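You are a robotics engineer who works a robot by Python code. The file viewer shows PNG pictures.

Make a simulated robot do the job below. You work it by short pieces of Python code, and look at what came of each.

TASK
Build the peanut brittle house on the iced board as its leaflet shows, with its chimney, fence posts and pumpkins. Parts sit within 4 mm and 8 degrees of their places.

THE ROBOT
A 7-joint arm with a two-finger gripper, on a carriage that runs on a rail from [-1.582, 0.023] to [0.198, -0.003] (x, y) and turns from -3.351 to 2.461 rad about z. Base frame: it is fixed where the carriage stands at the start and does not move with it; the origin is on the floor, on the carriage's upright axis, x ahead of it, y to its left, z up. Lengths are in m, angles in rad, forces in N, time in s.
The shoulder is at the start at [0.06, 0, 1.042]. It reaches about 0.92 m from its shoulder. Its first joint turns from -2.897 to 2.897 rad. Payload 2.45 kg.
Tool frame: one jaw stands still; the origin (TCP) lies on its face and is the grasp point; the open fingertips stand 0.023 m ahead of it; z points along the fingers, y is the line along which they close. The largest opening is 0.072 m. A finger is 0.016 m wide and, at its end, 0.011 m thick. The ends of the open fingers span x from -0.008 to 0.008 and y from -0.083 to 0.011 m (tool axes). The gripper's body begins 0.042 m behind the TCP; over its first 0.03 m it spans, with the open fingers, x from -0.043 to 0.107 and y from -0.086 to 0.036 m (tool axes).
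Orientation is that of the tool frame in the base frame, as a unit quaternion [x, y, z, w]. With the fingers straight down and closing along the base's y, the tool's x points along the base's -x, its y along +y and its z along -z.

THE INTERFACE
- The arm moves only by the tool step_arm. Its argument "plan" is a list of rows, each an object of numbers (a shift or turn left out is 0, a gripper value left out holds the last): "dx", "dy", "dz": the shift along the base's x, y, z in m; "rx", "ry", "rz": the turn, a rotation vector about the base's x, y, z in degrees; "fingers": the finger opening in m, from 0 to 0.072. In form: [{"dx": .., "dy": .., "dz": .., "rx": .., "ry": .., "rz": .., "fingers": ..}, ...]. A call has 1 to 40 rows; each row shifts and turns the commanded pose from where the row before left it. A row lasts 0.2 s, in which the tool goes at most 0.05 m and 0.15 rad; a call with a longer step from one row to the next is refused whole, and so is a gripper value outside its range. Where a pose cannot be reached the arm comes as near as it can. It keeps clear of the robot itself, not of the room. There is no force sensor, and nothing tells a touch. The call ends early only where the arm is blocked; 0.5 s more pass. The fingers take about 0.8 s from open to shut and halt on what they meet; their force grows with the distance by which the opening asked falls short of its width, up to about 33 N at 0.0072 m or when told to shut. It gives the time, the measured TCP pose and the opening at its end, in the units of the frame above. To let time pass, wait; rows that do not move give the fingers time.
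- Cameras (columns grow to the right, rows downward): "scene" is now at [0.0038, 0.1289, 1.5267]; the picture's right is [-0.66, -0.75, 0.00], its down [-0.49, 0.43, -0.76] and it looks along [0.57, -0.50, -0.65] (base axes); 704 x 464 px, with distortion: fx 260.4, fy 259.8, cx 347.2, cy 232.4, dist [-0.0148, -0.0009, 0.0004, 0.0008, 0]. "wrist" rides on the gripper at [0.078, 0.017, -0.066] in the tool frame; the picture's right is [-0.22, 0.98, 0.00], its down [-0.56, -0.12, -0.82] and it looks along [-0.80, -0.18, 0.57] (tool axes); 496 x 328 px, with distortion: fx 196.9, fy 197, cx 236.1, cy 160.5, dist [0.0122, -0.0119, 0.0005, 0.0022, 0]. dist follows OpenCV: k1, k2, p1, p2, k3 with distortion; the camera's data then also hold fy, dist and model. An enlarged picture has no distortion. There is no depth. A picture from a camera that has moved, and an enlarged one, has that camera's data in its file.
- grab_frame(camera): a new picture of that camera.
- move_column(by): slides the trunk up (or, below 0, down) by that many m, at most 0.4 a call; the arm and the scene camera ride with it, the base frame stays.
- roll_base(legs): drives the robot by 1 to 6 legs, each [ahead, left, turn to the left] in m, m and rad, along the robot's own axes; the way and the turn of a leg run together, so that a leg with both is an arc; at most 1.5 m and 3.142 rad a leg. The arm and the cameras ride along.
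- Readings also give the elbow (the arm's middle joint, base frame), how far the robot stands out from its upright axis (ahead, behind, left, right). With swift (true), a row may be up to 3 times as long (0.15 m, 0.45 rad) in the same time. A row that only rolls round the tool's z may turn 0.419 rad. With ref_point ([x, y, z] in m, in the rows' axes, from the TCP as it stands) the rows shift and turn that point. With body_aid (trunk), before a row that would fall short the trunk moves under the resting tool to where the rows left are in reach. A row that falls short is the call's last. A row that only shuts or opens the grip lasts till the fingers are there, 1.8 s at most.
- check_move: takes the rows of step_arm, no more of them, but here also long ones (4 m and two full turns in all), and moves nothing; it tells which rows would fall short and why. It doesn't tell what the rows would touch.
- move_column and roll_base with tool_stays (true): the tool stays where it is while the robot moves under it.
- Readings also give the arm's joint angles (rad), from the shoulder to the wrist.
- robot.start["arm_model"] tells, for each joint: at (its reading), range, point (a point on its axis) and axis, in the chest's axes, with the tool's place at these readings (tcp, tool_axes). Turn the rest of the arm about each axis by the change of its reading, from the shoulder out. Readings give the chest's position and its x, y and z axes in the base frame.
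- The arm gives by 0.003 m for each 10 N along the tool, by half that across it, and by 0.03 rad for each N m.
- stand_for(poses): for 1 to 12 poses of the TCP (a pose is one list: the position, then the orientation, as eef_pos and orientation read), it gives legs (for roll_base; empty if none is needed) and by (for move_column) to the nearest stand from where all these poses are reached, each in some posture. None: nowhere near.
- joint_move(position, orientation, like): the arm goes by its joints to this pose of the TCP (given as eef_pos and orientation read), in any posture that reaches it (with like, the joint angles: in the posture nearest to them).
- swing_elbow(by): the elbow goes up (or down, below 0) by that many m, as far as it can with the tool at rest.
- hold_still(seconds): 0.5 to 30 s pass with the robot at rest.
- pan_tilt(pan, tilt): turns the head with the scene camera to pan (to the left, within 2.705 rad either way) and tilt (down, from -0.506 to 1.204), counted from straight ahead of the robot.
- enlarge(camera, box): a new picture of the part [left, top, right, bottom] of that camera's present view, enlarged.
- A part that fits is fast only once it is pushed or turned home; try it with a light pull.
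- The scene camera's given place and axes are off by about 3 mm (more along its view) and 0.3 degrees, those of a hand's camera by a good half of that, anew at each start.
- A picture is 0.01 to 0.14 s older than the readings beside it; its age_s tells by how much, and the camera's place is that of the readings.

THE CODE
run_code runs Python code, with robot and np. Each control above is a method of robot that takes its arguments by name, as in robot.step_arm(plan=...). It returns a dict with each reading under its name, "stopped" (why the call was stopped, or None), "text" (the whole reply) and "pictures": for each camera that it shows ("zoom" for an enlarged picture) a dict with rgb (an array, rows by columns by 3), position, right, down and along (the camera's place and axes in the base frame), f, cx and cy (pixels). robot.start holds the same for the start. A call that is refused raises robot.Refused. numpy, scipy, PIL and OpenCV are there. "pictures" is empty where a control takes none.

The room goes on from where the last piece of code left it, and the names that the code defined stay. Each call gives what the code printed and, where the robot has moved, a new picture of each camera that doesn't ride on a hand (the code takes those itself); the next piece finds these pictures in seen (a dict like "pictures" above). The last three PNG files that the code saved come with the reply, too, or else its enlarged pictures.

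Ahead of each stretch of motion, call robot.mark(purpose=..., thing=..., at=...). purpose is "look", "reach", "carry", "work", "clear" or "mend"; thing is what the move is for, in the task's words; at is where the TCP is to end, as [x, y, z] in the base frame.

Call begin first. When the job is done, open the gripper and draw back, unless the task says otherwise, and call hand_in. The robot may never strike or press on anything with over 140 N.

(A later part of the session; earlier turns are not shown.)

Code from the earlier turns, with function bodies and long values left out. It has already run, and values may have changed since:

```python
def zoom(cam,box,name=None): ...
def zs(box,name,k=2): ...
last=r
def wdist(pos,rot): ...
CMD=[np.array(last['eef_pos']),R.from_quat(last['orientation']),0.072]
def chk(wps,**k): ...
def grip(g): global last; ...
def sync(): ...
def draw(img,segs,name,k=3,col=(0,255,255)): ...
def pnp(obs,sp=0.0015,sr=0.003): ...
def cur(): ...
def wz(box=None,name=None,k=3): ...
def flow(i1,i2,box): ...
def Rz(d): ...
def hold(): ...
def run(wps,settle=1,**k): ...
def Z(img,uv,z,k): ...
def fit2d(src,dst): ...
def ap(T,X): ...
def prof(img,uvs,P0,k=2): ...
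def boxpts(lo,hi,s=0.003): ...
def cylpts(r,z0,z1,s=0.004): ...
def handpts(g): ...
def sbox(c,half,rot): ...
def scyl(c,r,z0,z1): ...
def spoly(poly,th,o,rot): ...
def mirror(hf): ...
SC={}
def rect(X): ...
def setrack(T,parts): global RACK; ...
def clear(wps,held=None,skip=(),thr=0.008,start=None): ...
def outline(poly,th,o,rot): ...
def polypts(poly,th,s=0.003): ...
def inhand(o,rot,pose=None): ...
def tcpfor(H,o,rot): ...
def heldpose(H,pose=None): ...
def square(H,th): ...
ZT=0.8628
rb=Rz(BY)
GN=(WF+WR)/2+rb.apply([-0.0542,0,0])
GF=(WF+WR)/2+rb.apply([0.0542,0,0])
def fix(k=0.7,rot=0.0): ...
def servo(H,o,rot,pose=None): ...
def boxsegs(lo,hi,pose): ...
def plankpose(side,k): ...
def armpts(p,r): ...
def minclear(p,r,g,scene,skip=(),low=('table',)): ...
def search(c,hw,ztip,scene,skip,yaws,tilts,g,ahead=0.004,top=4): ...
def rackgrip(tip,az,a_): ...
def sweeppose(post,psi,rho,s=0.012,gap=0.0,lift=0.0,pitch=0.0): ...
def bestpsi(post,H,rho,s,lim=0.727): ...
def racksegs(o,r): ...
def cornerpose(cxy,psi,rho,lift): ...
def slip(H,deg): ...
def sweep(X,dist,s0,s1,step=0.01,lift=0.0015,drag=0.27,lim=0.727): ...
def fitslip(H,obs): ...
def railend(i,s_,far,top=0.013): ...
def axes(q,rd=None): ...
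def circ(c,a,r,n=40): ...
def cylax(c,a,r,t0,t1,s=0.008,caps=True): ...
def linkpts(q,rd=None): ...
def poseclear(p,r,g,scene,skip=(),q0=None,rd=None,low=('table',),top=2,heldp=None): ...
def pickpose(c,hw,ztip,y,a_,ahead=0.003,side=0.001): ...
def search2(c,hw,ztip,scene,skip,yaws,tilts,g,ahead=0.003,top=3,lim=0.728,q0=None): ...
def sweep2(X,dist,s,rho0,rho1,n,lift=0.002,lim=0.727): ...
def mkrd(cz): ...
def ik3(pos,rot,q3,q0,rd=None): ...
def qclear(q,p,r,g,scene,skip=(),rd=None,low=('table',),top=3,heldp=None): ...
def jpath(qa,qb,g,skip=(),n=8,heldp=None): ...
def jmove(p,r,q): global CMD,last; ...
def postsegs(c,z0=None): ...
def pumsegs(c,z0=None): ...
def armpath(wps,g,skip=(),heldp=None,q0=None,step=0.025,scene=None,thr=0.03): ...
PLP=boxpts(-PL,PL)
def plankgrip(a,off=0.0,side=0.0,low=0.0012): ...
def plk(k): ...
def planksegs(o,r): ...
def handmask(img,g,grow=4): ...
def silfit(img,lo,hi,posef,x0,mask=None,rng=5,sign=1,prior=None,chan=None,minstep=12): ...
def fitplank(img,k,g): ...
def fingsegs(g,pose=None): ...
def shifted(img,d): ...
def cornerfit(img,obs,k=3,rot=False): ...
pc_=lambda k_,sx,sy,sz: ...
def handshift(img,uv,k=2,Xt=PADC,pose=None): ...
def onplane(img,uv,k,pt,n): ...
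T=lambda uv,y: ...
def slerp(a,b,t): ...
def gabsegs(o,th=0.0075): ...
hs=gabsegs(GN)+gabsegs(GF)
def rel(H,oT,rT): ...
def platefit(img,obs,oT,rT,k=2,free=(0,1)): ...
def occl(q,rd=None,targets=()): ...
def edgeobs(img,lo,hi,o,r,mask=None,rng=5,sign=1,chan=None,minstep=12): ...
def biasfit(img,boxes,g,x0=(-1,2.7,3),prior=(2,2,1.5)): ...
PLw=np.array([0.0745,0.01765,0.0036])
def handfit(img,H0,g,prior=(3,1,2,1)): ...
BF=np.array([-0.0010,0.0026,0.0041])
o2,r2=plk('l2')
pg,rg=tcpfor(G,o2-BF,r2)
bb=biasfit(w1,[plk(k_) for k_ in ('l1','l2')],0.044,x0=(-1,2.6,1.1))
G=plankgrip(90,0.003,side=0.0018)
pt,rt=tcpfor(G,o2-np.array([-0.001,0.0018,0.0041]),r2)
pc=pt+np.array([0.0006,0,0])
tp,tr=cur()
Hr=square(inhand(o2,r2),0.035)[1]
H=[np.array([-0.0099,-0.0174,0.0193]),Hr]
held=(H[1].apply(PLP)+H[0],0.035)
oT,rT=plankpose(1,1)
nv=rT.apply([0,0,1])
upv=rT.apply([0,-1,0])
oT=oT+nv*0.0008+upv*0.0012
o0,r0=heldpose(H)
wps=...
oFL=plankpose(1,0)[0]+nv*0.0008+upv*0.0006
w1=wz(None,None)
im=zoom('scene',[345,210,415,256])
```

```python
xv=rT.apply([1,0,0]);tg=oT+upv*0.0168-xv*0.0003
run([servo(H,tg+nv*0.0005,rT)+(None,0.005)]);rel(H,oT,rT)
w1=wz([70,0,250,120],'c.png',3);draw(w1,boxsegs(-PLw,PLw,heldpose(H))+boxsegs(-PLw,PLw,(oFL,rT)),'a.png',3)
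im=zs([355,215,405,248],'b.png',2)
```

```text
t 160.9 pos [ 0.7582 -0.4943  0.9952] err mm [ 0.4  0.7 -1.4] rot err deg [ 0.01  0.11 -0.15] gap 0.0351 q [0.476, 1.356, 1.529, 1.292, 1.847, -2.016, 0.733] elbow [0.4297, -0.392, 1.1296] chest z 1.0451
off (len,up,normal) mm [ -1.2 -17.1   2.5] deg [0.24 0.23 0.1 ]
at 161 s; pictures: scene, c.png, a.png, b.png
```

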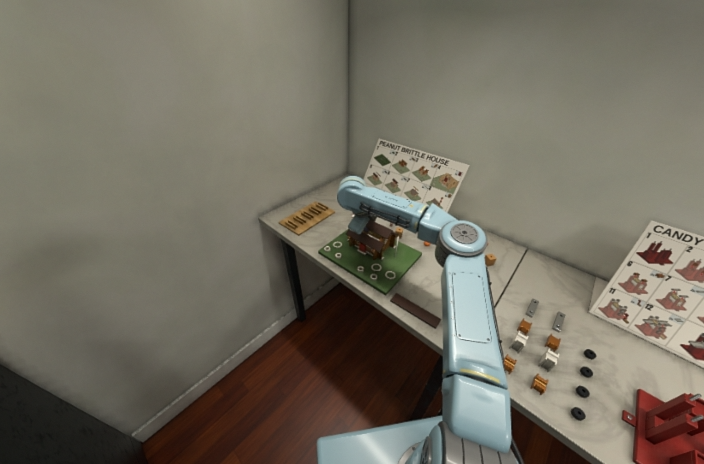

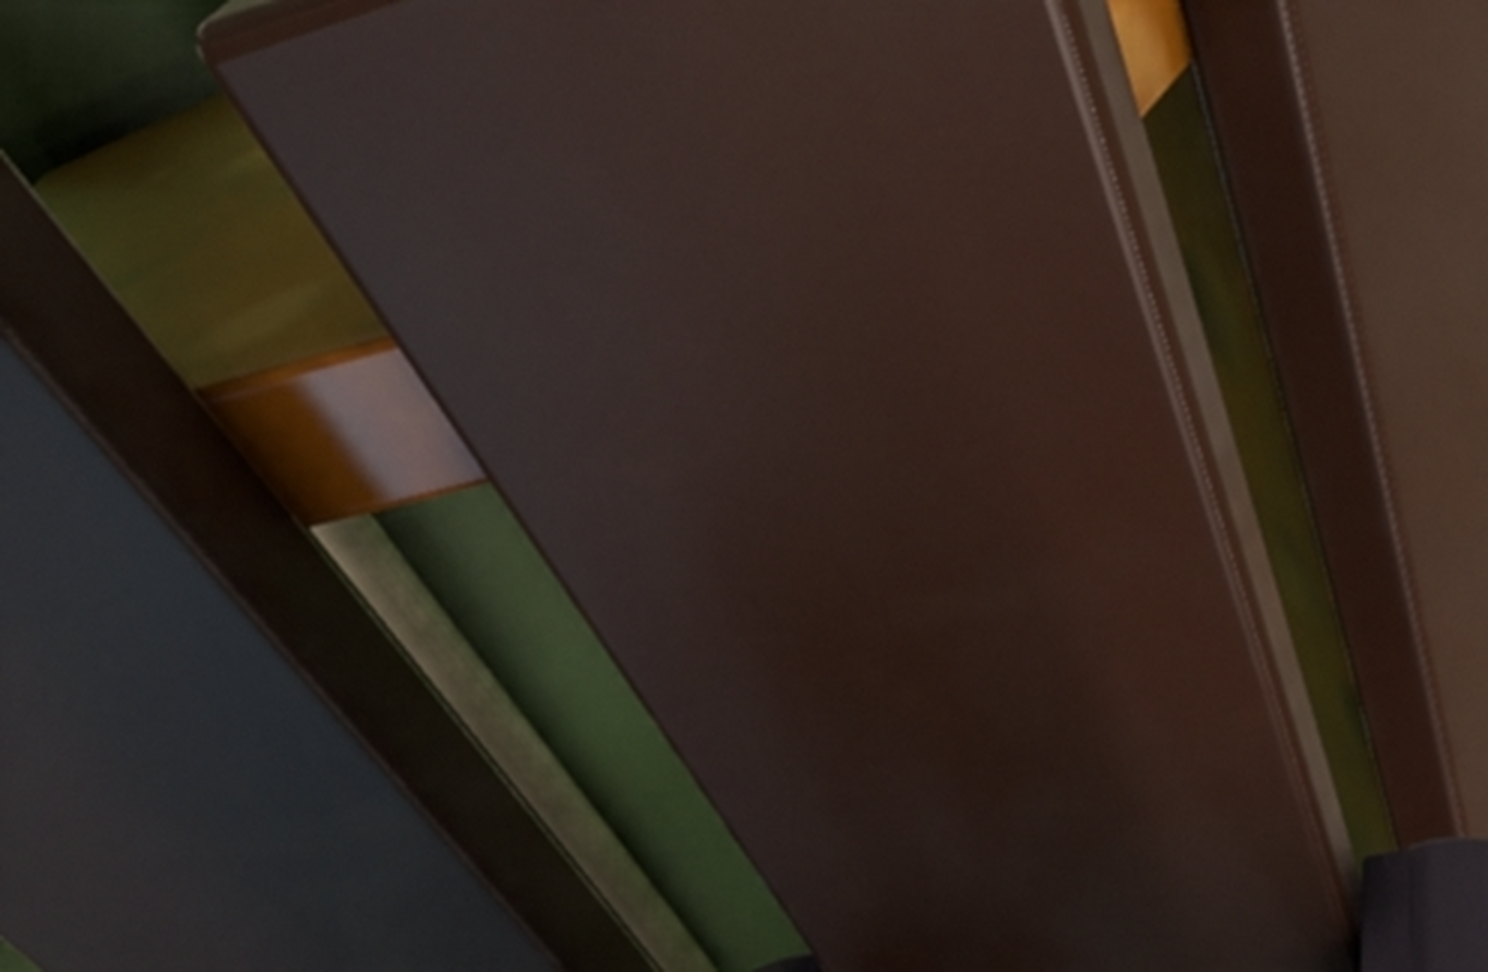

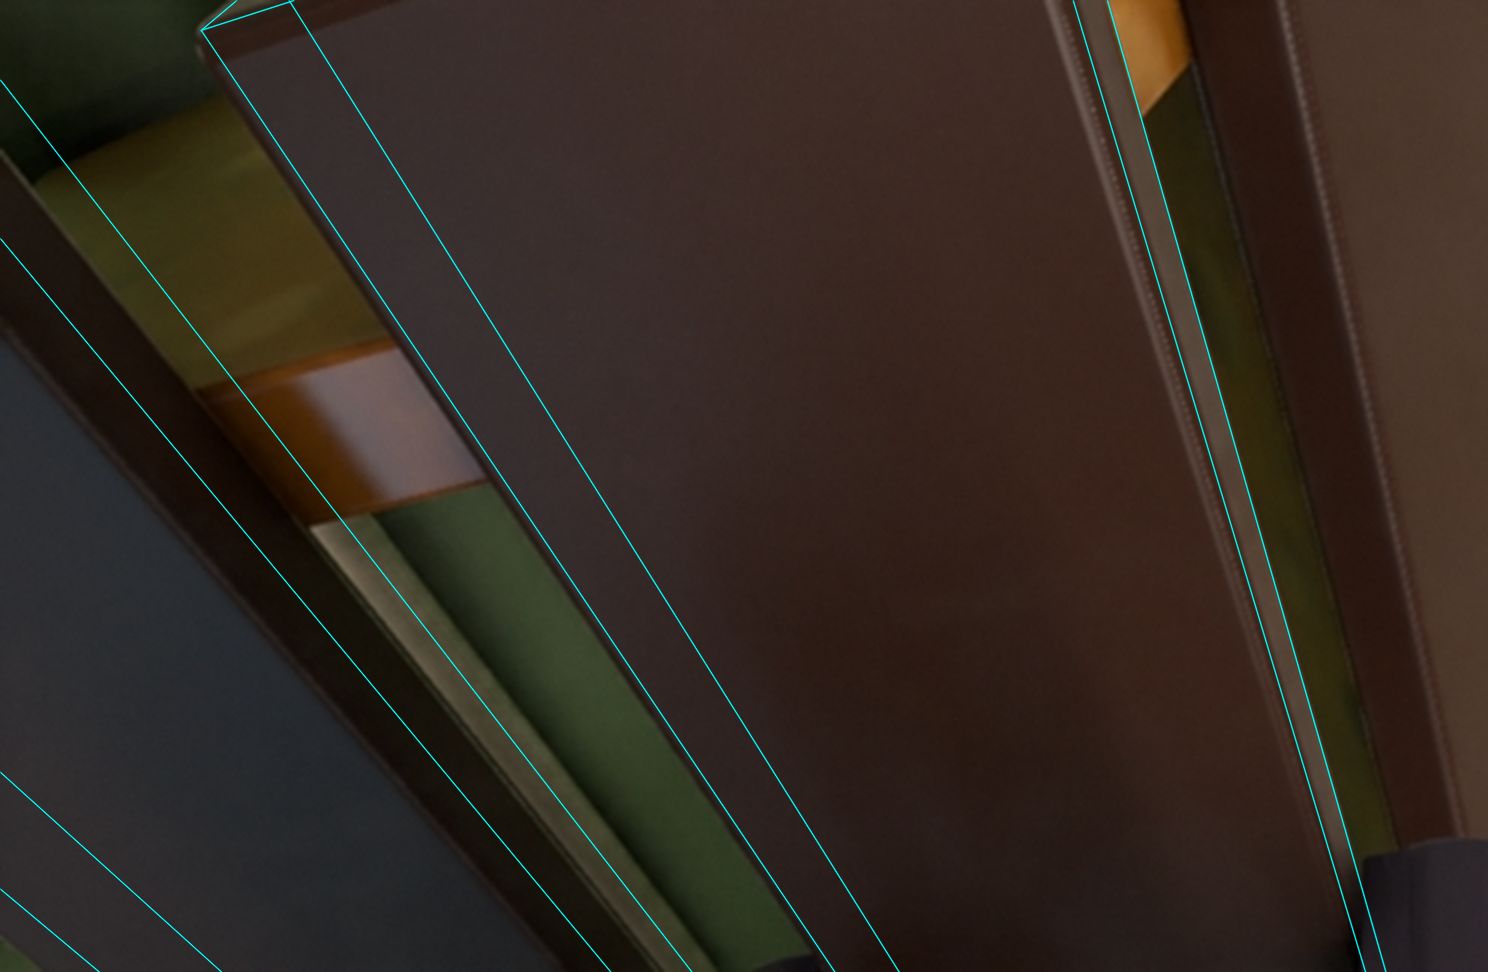

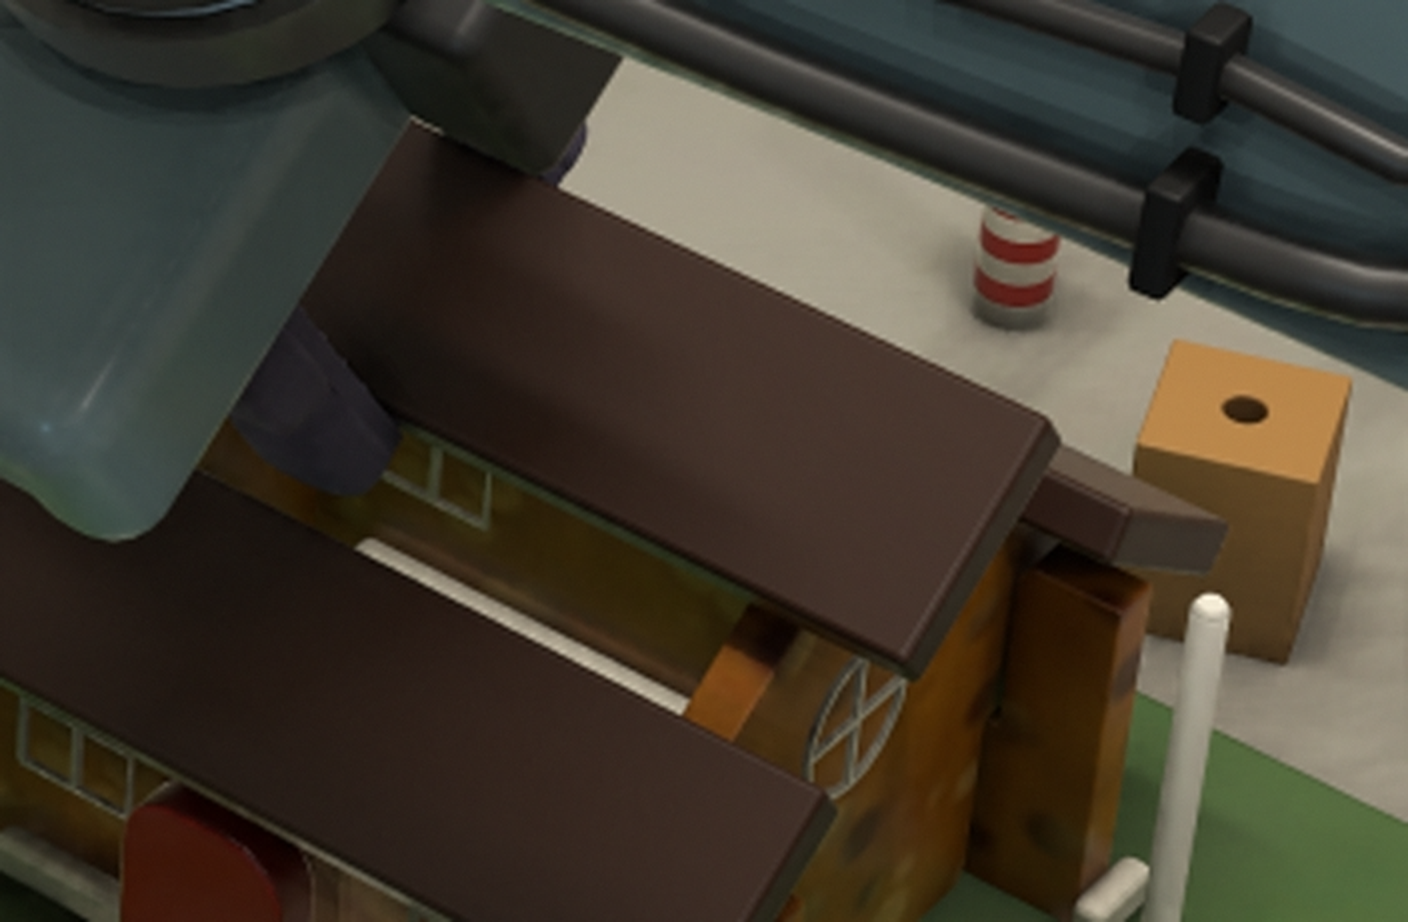

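```python
run([(CMD[0]-nv*0.0019-upv*0.0008+xv*0.0006,CMD[1],None,0.004)],settle=0)
robot.mark(purpose='clear',thing='roof plank (front upper)',at=[float(v) for v in CMD[0]+nv*0.03])
grip(0.0387);rel(H,oT,rT)
w1=wz([70,0,250,120],'a.png',3)
im=zs([355,215,405,248],'b.png',2)
```

```text
t 161.5 pos [ 0.7585 -0.4939  0.9929] err mm [ 0.2  1.5 -1.6] rot err deg [-0.02  0.03 -0.2 ] gap 0.0351 q [0.475, 1.358, 1.527, 1.292, 1.843, -2.014, 0.735] elbow [0.4302, -0.392, 1.1263] chest z 1.0451
gap 0.0378 err mm [ 0.1  1.5 -1.7] rot err deg [-0.02  0.02 -0.2 ] None
off (len,up,normal) mm [ -0.8 -15.4   0.7] deg [0.2  0.18 0.01]
at 162 s; pictures: scene, a.png, b.png
```

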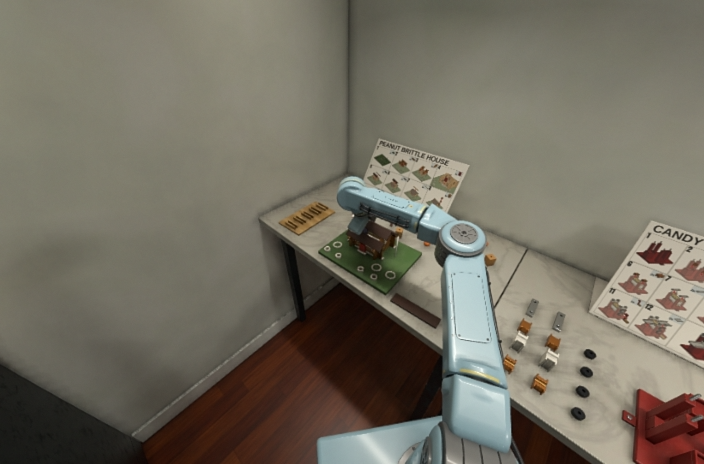

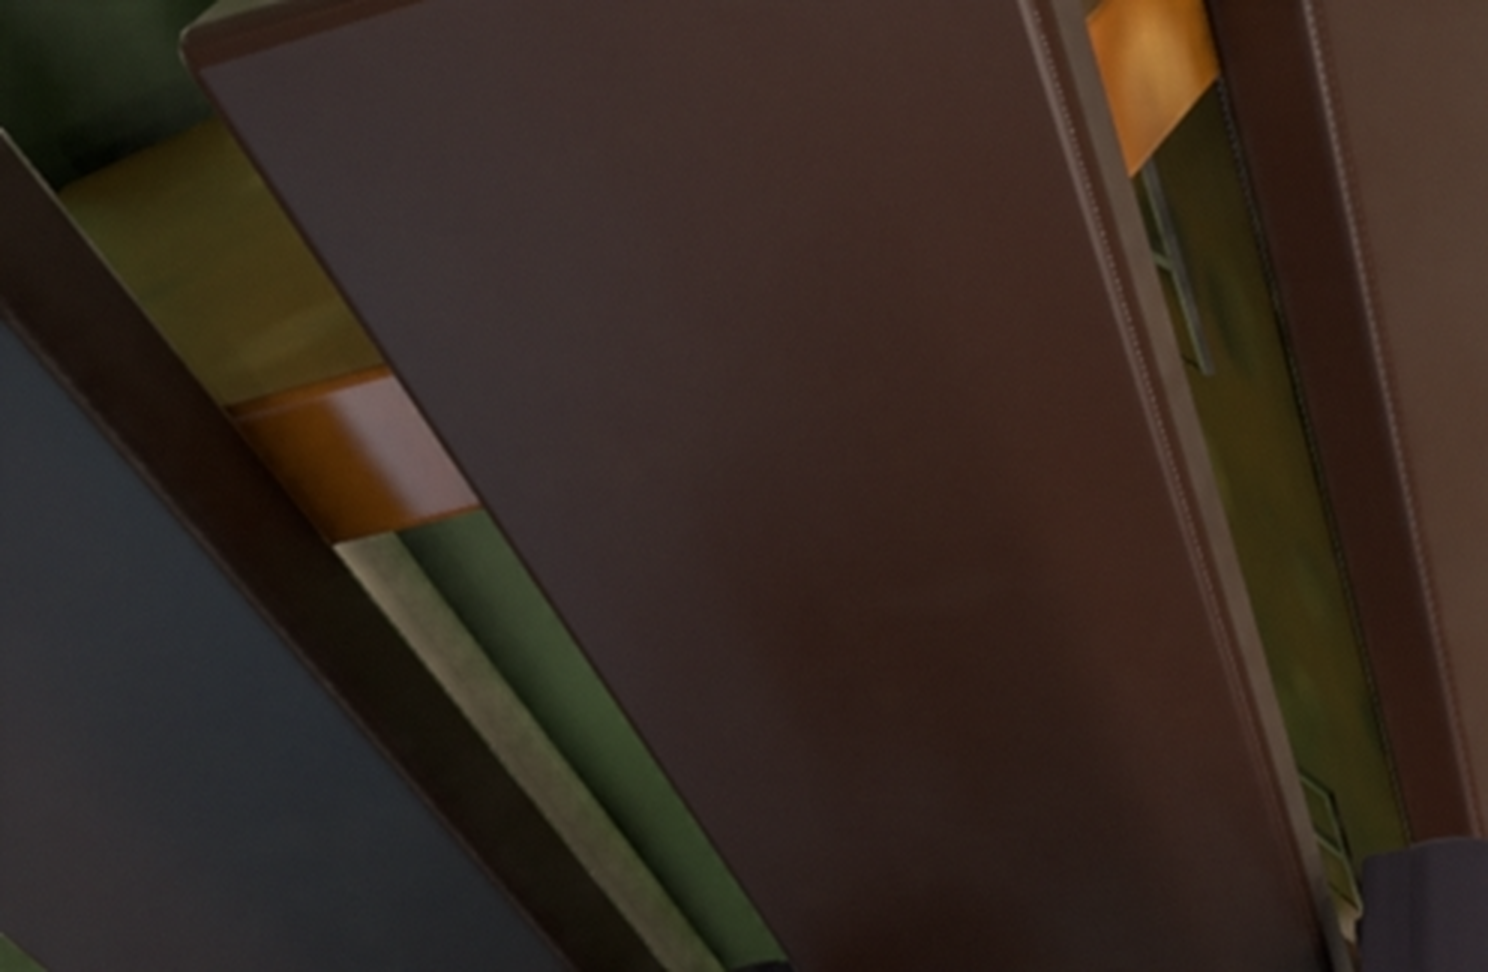

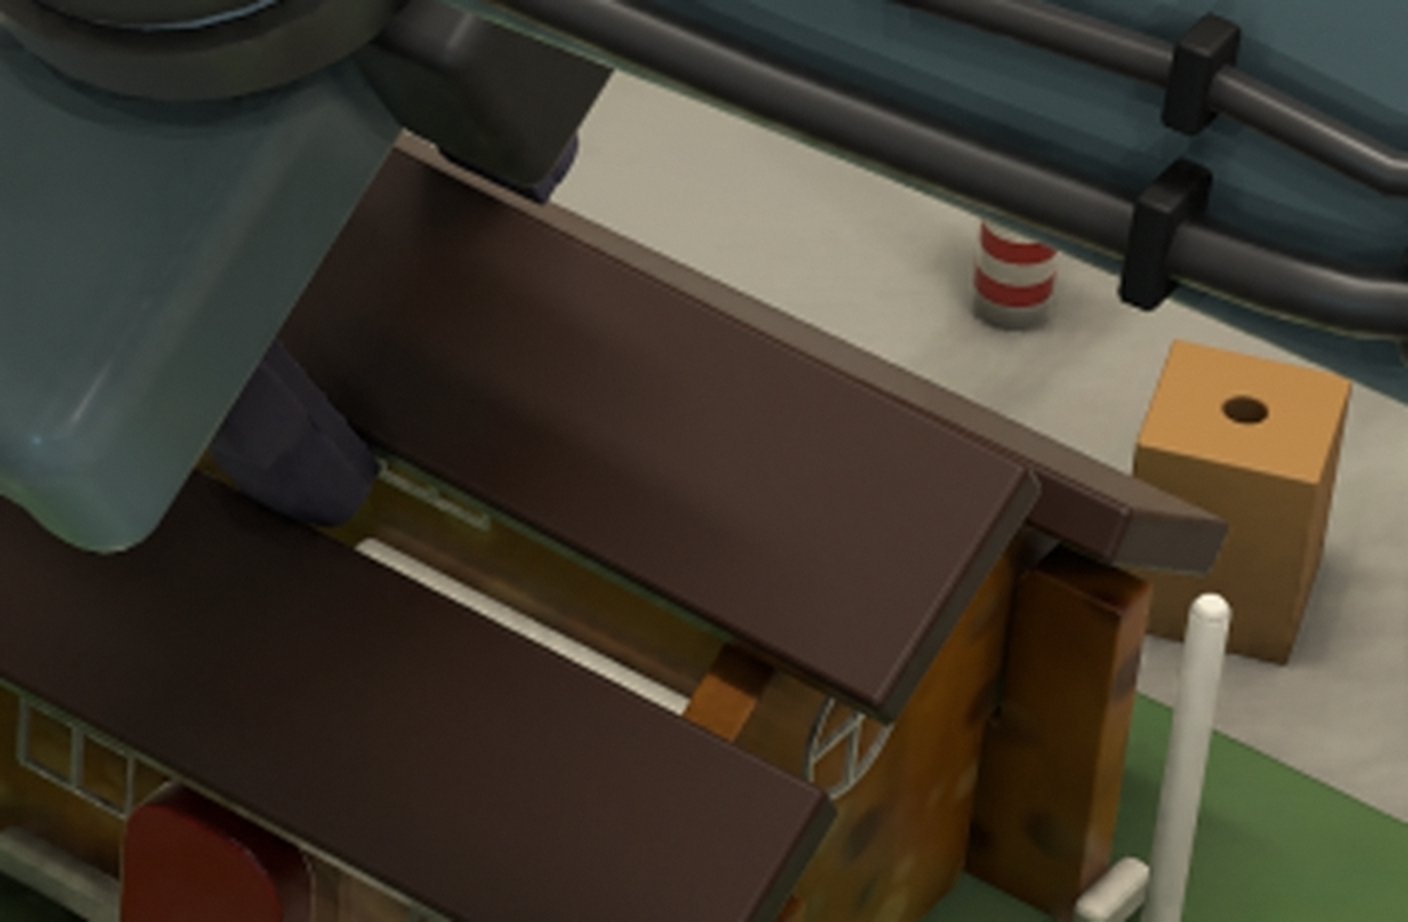

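```python
run([(CMD[0]+nv*0.012-upv*0.001,CMD[1],None,0.004),(CMD[0]+nv*0.022-upv*0.001,CMD[1],None,0.01)])
w1=wz(None,'a.png',3)
im=zs([345,210,415,256],'b.png',2)
```

```text
t 163.6 pos [ 0.7585 -0.4821  1.0103] err mm [ 0.5 -0.3 -1.6] rot err deg [ 0.05  0.11 -0.2 ] gap 0.0378 q [0.473, 1.328, 1.534, 1.314, 1.89, -2.047, 0.768] elbow [0.4312, -0.3905, 1.14] chest z 1.0445
at 164 s; pictures: scene, a.png, b.png
```

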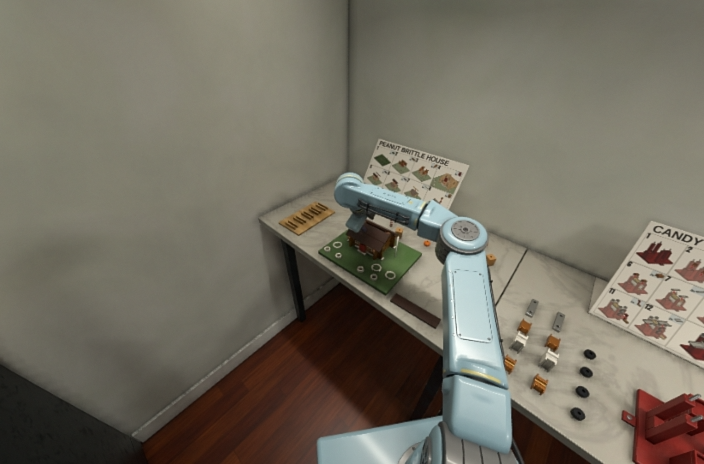

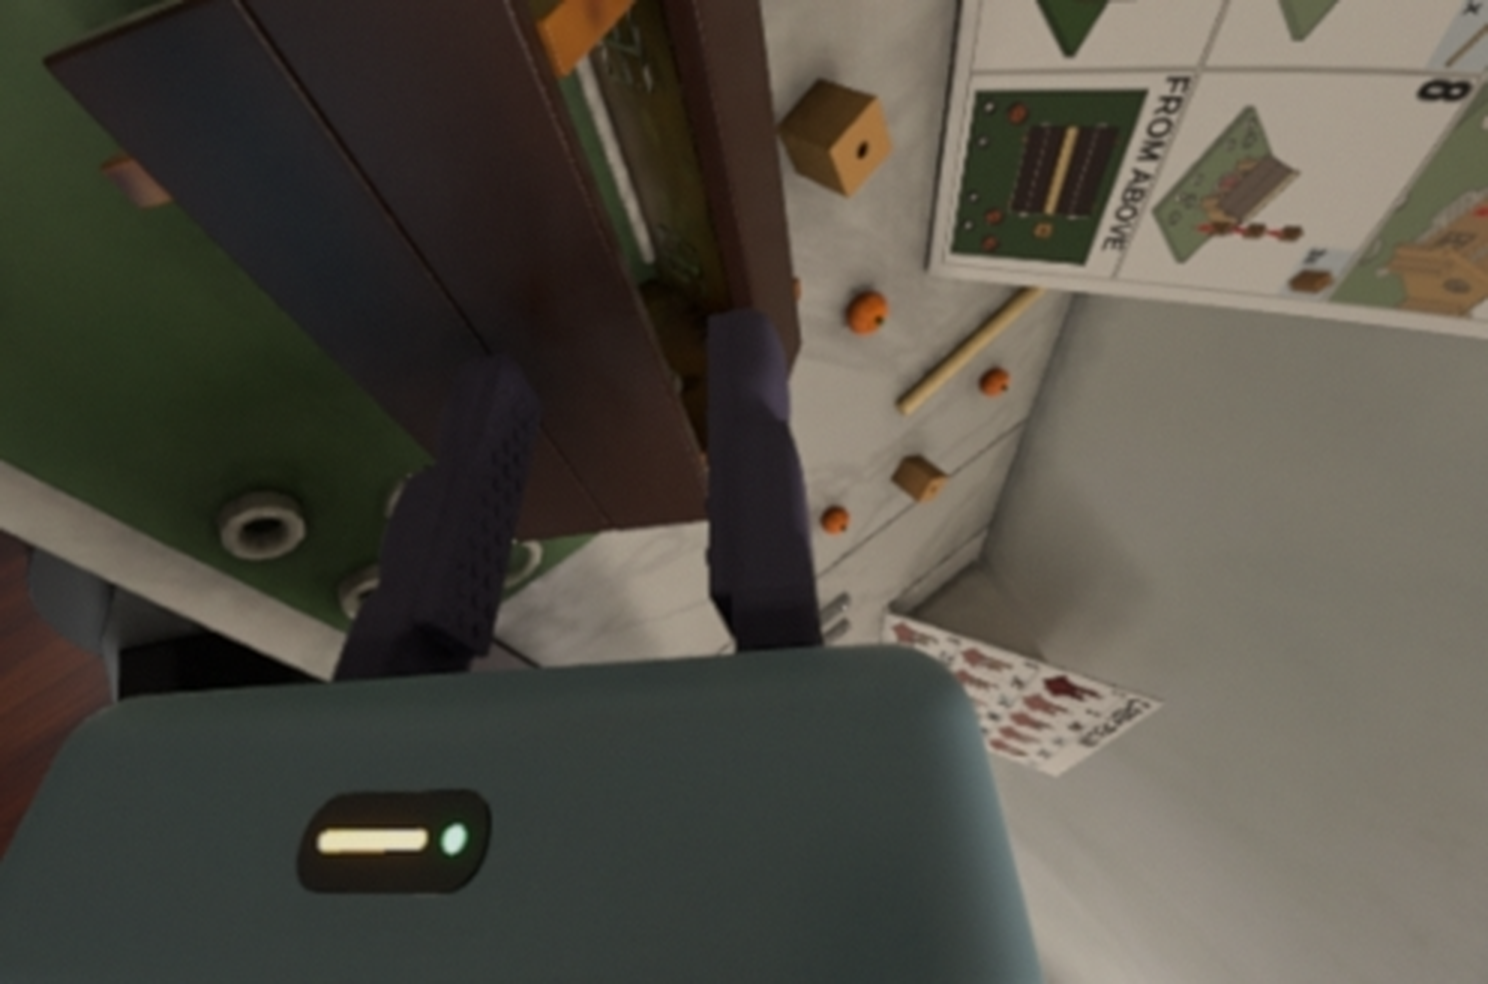

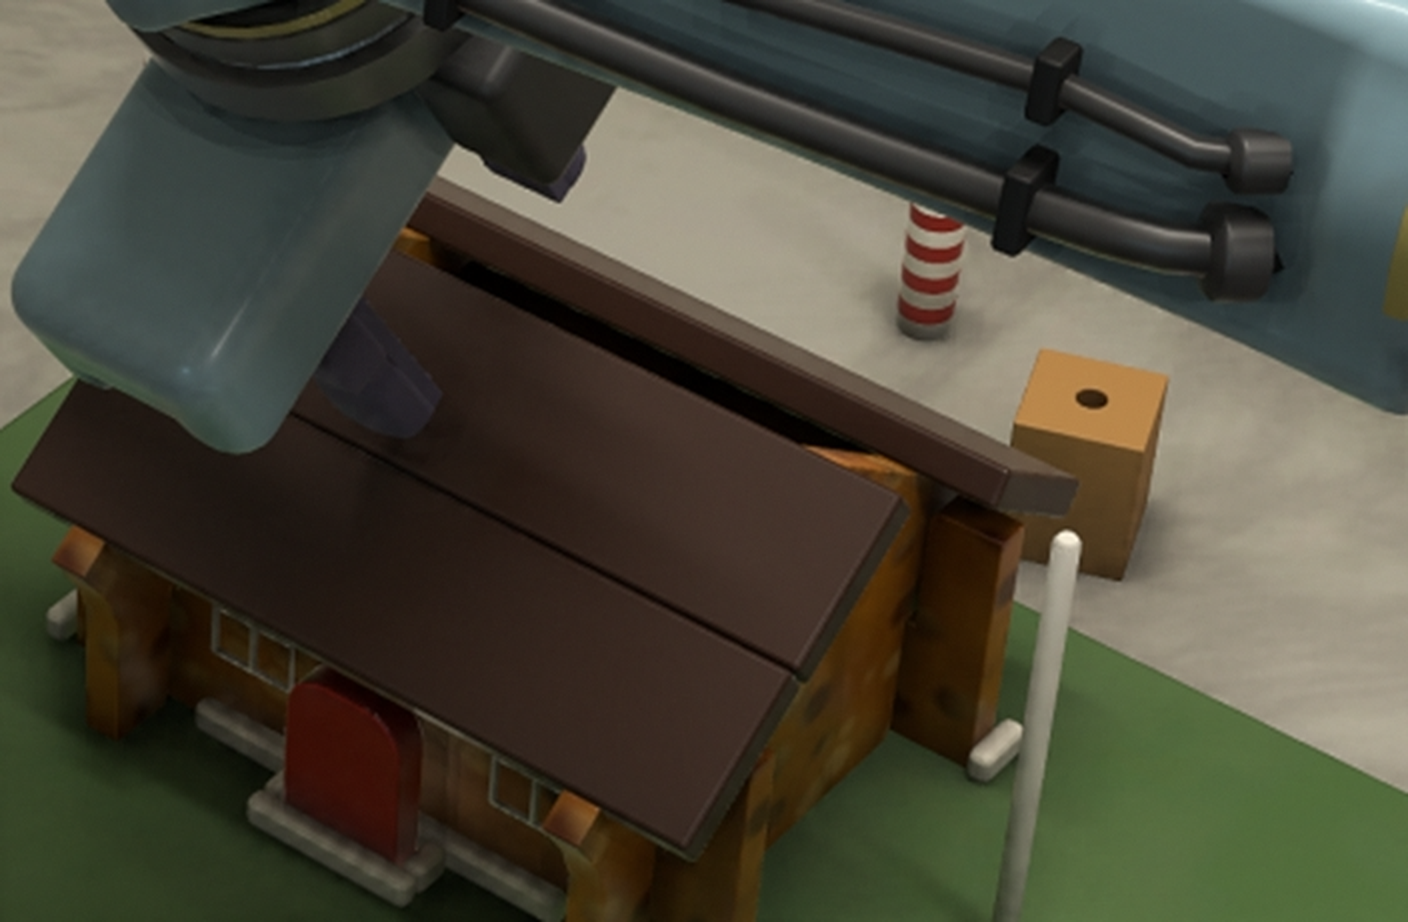

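```python
SC['fu']=sbox(oT,PLw,rT)
oR,rR=plankpose(-1,1);nR=rR.apply([0,0,1]);uR=rR.apply([0,1,0]);oR=oR+nR*0.0008+uR*0.0012
o1,r1=plk('l1')
for a_,off in ((58,0),(62,0),(65,-0.004)):
    G=plankgrip(a_,off,side=0.002);pg,rg=tcpfor(G,o1-BF,r1);pR,rRh=tcpfor(G,oR+uR*0.014,rR)
    print(a_,off,'wdist',wdist(pR,rRh),wdist(pR+nR*0.015,rRh))
    wps=[(CMD[0]+np.array([-0.04,0.025,0.01]),CMD[1],0.046),(np.array([0.60,-0.40,0.99]),slerp(CMD[1],rg,0.65)),(pg+np.array([0.015,0,0.06]),rg),(pg+np.array([0,0,0.024]),rg,None,0.02)]
    q1=armpath(wps+[(pg,rg)],0.046);print(np.round(axes(q1)[0][3],3))
    q1=armpath(wps+[(pg,rg),(pg+[0.03,0,0.12],rg),(pR+[-0.03,0,0.05],rRh),(pR,rRh)],0.046);print(np.round(axes(q1)[0][3],3))
```

```text
58 0 wdist 0.7162194231175787 0.7244683088447489
arm [(('elbow', 'other'), (-0.03, '15/16')), (('fore2', 'other'), (-0.0299, '15/16')), (('fore', 'other'), (-0.018, '16/16')), (('elbow', 'red'), (0.0253, '16/16'))] end q [ 1.41  1.93  1.82  2.3   1.93 -1.72  0.6 ] ik err 0.0
[ 0.079 -0.39   0.909]
arm [(('elbow', 'other'), (-0.03, '15/35')), (('fore2', 'other'), (-0.0299, '15/35')), (('fore', 'other'), (-0.018, '16/35')), (('elbow', 'red'), (0.0253, '16/35'))] end q [ 0.53  1.61  1.99  0.66  2.63 -1.94  0.27] ik err 0.0
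[ 0.41  -0.411  1.042]
62 0 wdist 0.7268302269133814 0.7350958800638617
arm [(('elbow', 'other'), (-0.0299, '16/16')), (('fore2', 'other'), (-0.0299, '16/16')), (('fore', 'other'), (-0.0015, '16/16'))] end q [ 1.38  1.88  1.8   2.29  1.96 -1.75  0.65] ik err 0.0
[ 0.086 -0.401  0.931]
arm [(('elbow', 'other'), (-0.03, '17/35')), (('fore2', 'other'), (-0.0299, '16/35')), (('fore', 'other'), (-0.0015, '16/35'))] end q [ 0.46  1.57  1.94  0.49  2.71 -2.07  0.25] ik err 0.0
[ 0.437 -0.397  1.059]
65 -0.004 wdist 0.7324600159283282 0.7407520429571861
arm [(('elbow', 'other'), (-0.0299, '16/16')), (('fore2', 'other'), (-0.0251, '16/16')), (('fore', 'other'), (0.0102, '16/16'))] end q [ 1.37  1.83  1.78  2.28  1.99 -1.77  0.67] ik err 0.0
[ 0.088 -0.406  0.946]
arm [(('elbow', 'other'), (-0.0299, '16/35')), (('fore2', 'other'), (-0.0251, '16/35')), (('fore', 'other'), (0.0102, '16/35'))] end q [ 0.4   1.53  1.9   0.34  2.79 -2.18  0.24] ik err 0.0
[ 0.46  -0.383  1.071]
at 164 s; pictures: none, as the robot has not moved
```

```python
G=plankgrip(58,0,side=0.002);pg,rg=tcpfor(G,o1-BF,r1);pR,rRh=tcpfor(G,oR+uR*0.014,rR)
ph=pg+np.array([0,0,0.065])
for q3 in (1.3,1.1):
    qh,e=ik3(ph,rg,q3,np.array([1.3,1.2,q3,2.2,2.2,-1.2,0.3]));print(q3,np.round(qh,2),e,axes(qh)[0][3])
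    sv=list(CMD);CMD[:]=[ph,rg,0.046]
    q1=armpath([(pg,rg)],0.046,q0=qh);print(np.round(axes(q1)[0][3],3))
    q1=armpath([(pg,rg),(pg+[0.03,0,0.12],rg),(pR+[-0.03,0,0.05],rRh),(pR,rRh)],0.046,q0=qh);print(np.round(axes(q1)[0][3],3))
    CMD[:]=sv
    jpath(np.array(last['joint angles']),qh,0.04,n=8)
```

```text
1.3 [ 1.41  0.97  1.3   2.29  2.11 -0.52  0.03] 1.8104561190587726e-13 [ 0.0994 -0.3524  1.2663]
arm [] end q [ 1.31  1.03  1.1   2.3   1.73 -0.38  0.24] ik err 0.0
[ 0.122 -0.379  1.238]
arm [] end q [ 0.55  1.55  1.76  0.66  2.81 -1.84  0.17] ik err 0.0
[ 0.405 -0.413  1.06 ]
0.0 [ 0.759 -0.482  1.01 ] [(0.0145, 'mov', 'fu'), (0.0147, 'mov', 'fl')]
0.12 [ 0.73  -0.486  1.004] [(0.0106, 'mov', 'fu'), (0.0114, 'mov', 'fl')]
0.25 [ 0.698 -0.485  0.997] [(0.0055, 'fix', 'fu'), (0.0083, 'mov', 'fu')]
0.38 [ 0.663 -0.479  0.987] [(-0.0, 'fix', 'fu'), (0.0116, 'mov', 'fl')]
0.5 [ 0.626 -0.468  0.977] [(0.0152, 'fix', 'pin'), (0.0332, 'fix', 'fu')]
0.62 [ 0.588 -0.453  0.968] [(0.0507, 'fix', 'pin')]
0.75 [ 0.549 -0.433  0.959] [(0.03, '', '')]
0.88 [ 0.511 -0.41   0.952] [(0.03, '', '')]
1.0 [ 0.475 -0.385  0.949] [(0.03, '', '')]
1.1 [ 1.32  0.79  1.1   2.29  2.49 -0.29 -0.43] 8.729549022170862e-11 [ 0.1434 -0.326   1.3191]
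arm [] end q [ 1.13  0.83  0.82  2.3   2.34 -0.05 -0.48] ik err 0.0
[ 0.187 -0.355  1.299]
arm [] end q [ 0.55  1.55  1.76  0.66  2.81 -1.84  0.17] ik err 0.0
[ 0.405 -0.413  1.06 ]
0.0 [ 0.759 -0.482  1.01 ] [(0.0145, 'mov', 'fu'), (0.0147, 'mov', 'fl')]
0.12 [ 0.733 -0.475  1.004] [(0.0133, 'fix', 'fu'), (0.0174, 'mov', 'fl')]
0.25 [ 0.703 -0.465  0.994] [(0.0097, 'fix', 'fu'), (0.0178, 'fix', 'gn')]
0.38 [ 0.668 -0.452  0.983] [(0.0101, 'fix', 'fu'), (0.013, 'fix', 'fl')]
0.5 [ 0.631 -0.437  0.973] [(0.0305, 'fix', 'fl'), (0.0327, 'fix', 'fu')]
0.62 [ 0.592 -0.421  0.963] [(0.03, '', '')]
0.75 [ 0.553 -0.406  0.956] [(0.03, '', '')]
0.88 [ 0.514 -0.394  0.951] [(0.03, '', '')]
1.0 [ 0.475 -0.385  0.949] [(0.03, '', '')]
at 164 s; pictures: none, as the robot has not moved
```

```python
ph=pg+np.array([0,0,0.055])
qh,e=ik3(ph,rg,1.45,np.array([1.4,1.2,1.45,2.2,2.1,-0.9,0.3]));print(np.round(qh,2),e,axes(qh)[0][3])
wps=[(CMD[0]+np.array([-0.04,0.045,0.015]),slerp(CMD[1],rg,0.15),0.046)]
ql=armpath(wps,0.046);clear(wps,thr=0.02);jpath(ql,qh,0.046,n=8)
```

```text
[ 1.45  1.19  1.45  2.29  1.96 -0.79  0.27] 1.243448887079956e-14 [ 0.0685 -0.3798  1.1918]
arm [] end q [ 0.61  1.27  1.59  1.58  2.01 -2.    0.9 ] ik err 0.0
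clearance [(('mov', 'fu'), (0.0199, '1/11')), (('mov', 'fl'), (0.02, '1/11'))]
0.0 [ 0.718 -0.437  1.027] [(0.03, '', '')]
0.12 [ 0.688 -0.444  1.01 ] [(0.0356, 'fix', 'fu'), (0.0402, 'fix', 'fl')]
0.25 [ 0.657 -0.448  0.995] [(0.0241, 'fix', 'fu'), (0.0272, 'fix', 'fl')]
0.38 [ 0.625 -0.447  0.98 ] [(0.0354, 'fix', 'pin'), (0.0377, 'fix', 'fu')]
0.5 [ 0.594 -0.442  0.967] [(0.03, '', '')]
0.62 [ 0.562 -0.433  0.956] [(0.03, '', '')]
0.75 [ 0.532 -0.42   0.948] [(0.03, '', '')]
0.88 [ 0.503 -0.404  0.942] [(0.03, '', '')]
1.0 [ 0.475 -0.385  0.939] [(0.03, '', '')]
at 164 s; pictures: none, as the robot has not moved
```

```python
wps=[(CMD[0]+np.array([-0.05,0.06,0.02]),slerp(CMD[1],rg,0.15),0.046)]
robot.mark(purpose='reach',thing='roof plank (rear upper)',at=[float(v) for v in pg])
run(wps,settle=0)
jmove(ph,rg,qh)
w0=wz(None,None);bb=biasfit(w0,[plk('l1')],0.046,x0=(-1,2.2,1.1),prior=(2,2,0.7));draw(shifted(w0,bb),planksegs(o1,r1),'a.png',3)
armpath([(pg,rg)],0.046)
im=zs([335,205,415,258],'b.png',2)
```

```text
t 164.6 pos [ 0.7091 -0.4194  1.0304] err mm [ 1.2  2.4 -1.4] rot err deg [-0.17  0.18 -0.17] gap 0.0458 q [0.621, 1.232, 1.583, 1.651, 2.046, -2.004, 0.955] elbow [0.3725, -0.4016, 1.1803] chest z 1.044
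t 167.4 err mm [-0.1 -0.3 -1.6] rot err [-0.16  0.08 -0.08] q [1.435, 1.136, 1.401, 2.295, 1.953, -0.709, 0.241] elbow [0.0771, -0.3773, 1.2106] chest z 1.0462 None
bias mm, edge px [-0.58  1.94  1.67  0.43] n 73 rms 0.19
arm [] end q [ 1.39  1.23  1.29  2.3   1.72 -0.68  0.35] ik err 0.0
at 167 s; pictures: scene, a.png, b.png
```

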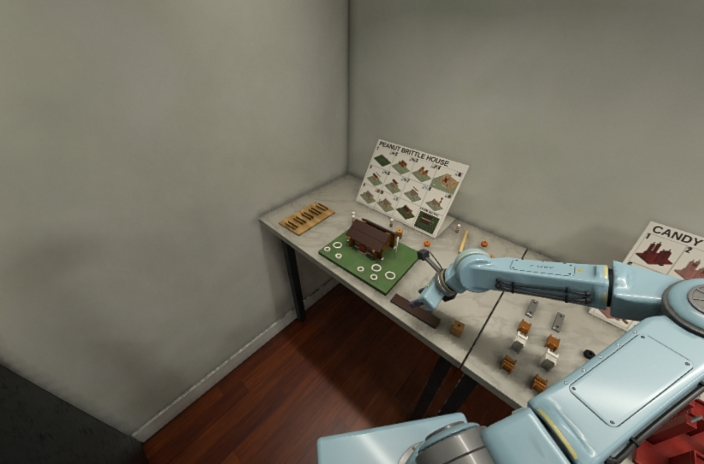

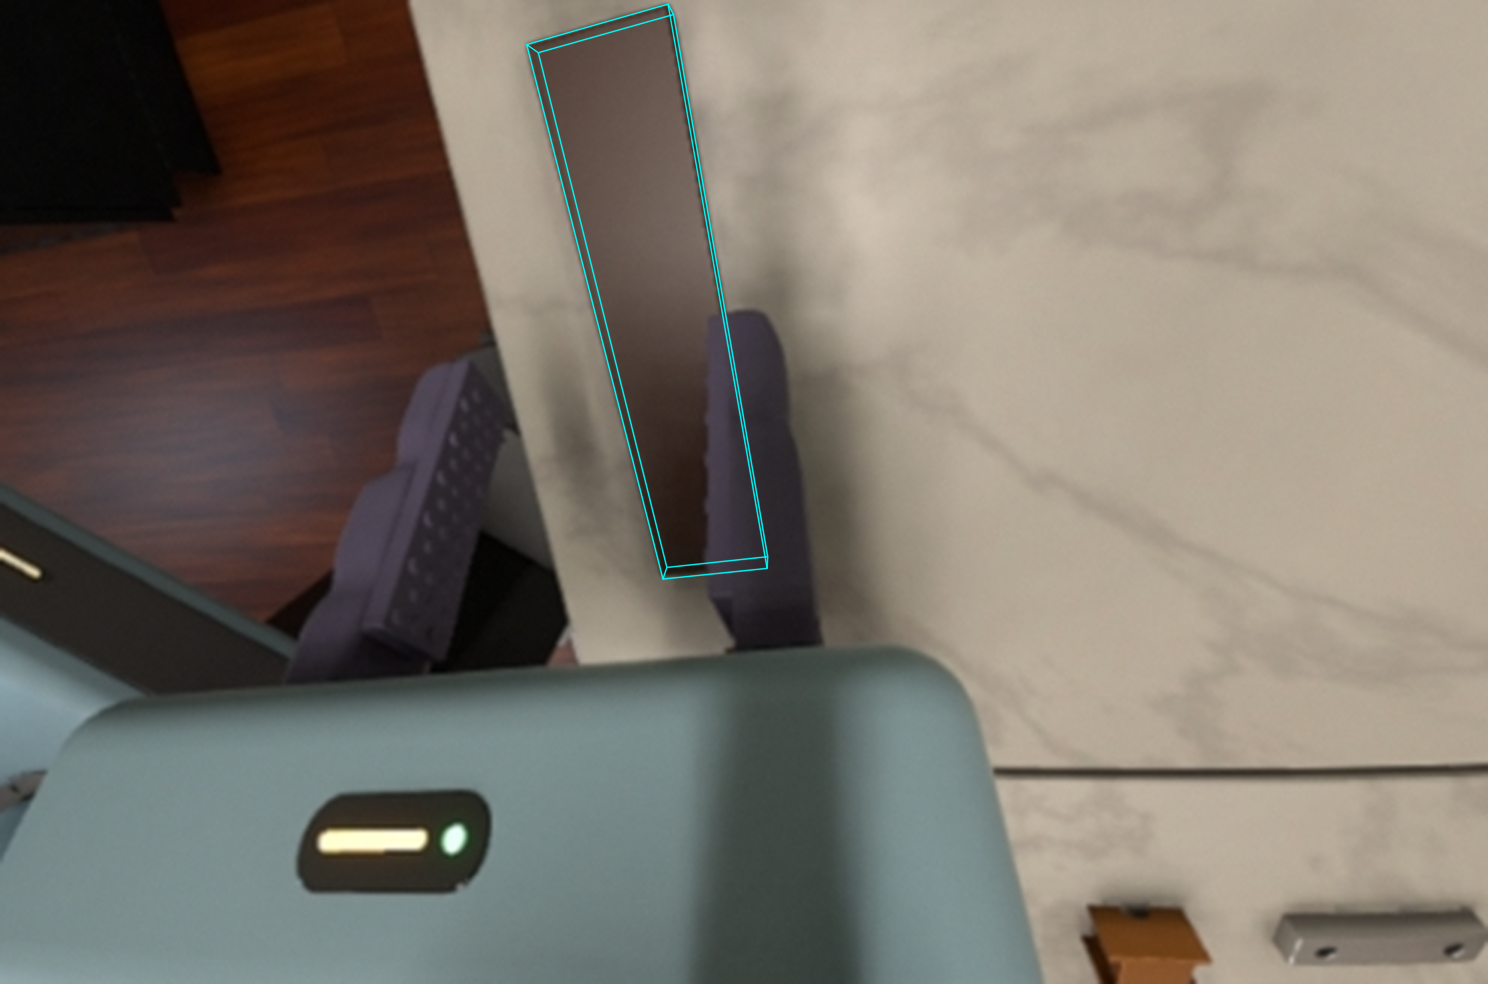

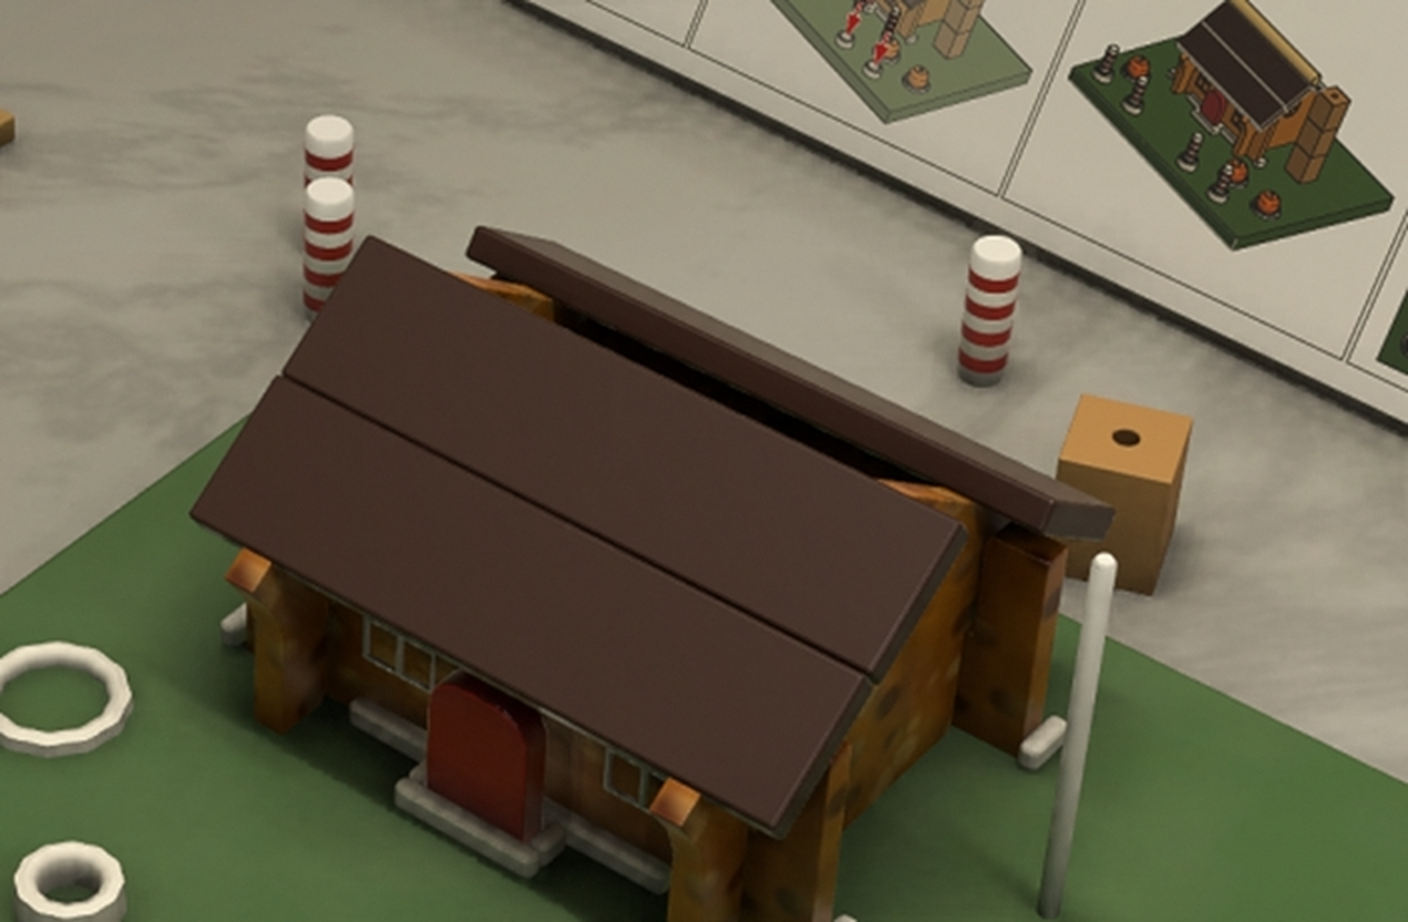

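```python
oFL_=plankpose(1,0)[0]+nv*0.0008;oFU_=plankpose(1,1)[0]+nv*0.0008
platefit(im,[((1,1,1),(191,514)),((1,-1,1),(279,377)),((-1,1,1),(770,827)),((-1,-1,1),(860,680))],oFL_,rT)
platefit(im,[((1,1,1),(284,373)),((1,-1,1),(369,235)),((-1,1,1),(866,673)),((-1,-1,1),(955,524))],oFU_,rT)
for o_,uv in ((GN,(675,800)),(GF,(249,570))):
    Xl=o_+rb.apply([0,0.0669,0.04775]);print('lip',rT.inv().apply(onplane(im,uv,2,Xl,nv)-Xl)*1000)
G=plankgrip(58,0,side=0.0018);pt,rt=tcpfor(G,o1-np.array([-0.0006,0.002,0.0036]),r1);pc=pt+np.array([0,0,0.0002])
run([(pc+np.array([0,0,0.012]),rt,None,0.022),(pc,rt,None,0.008)])
tp,tr=cur();low=(tp+tr.apply([-0.008,0,0.023]))[2]-ZT;print('corner by reading',low)
wz([140,80,280,173],'c.png',3)
if -0.004<low<-0.0012: grip(0.030)
w1=wz(None,'a.png',3)
im=zs([385,283,450,326],'b.png',2)
```

```text
offset mm [-1.43 -0.54] res [-1.1  0.3 -1.9 -0.2  1.   0.9  1.5 -1.2]
offset mm [-1.91 -1.82] res [-1.9 -0.2 -1.5  0.4  1.2  0.   1.8 -0.3]
lip [-0.5954 -0.5081  0.    ]
lip [ 0.1667 -0.3623 -0.    ]
t 168.6 pos [ 0.4741 -0.3845  0.8843] err mm [-0.9 -0.7 -0.1] rot err deg [-0.11  0.11 -0.09] gap 0.0458 q [1.388, 1.203, 1.267, 2.306, 1.721, -0.642, 0.339] elbow [0.085, -0.3913, 1.1827] chest z 1.0462
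corner by reading -0.002268842266483606
gap 0.0347 err mm [-0.8 -0.5  0.1] rot err deg [-0.12  0.1  -0.09] None
at 170 s; pictures: scene, c.png, a.png, b.png
```

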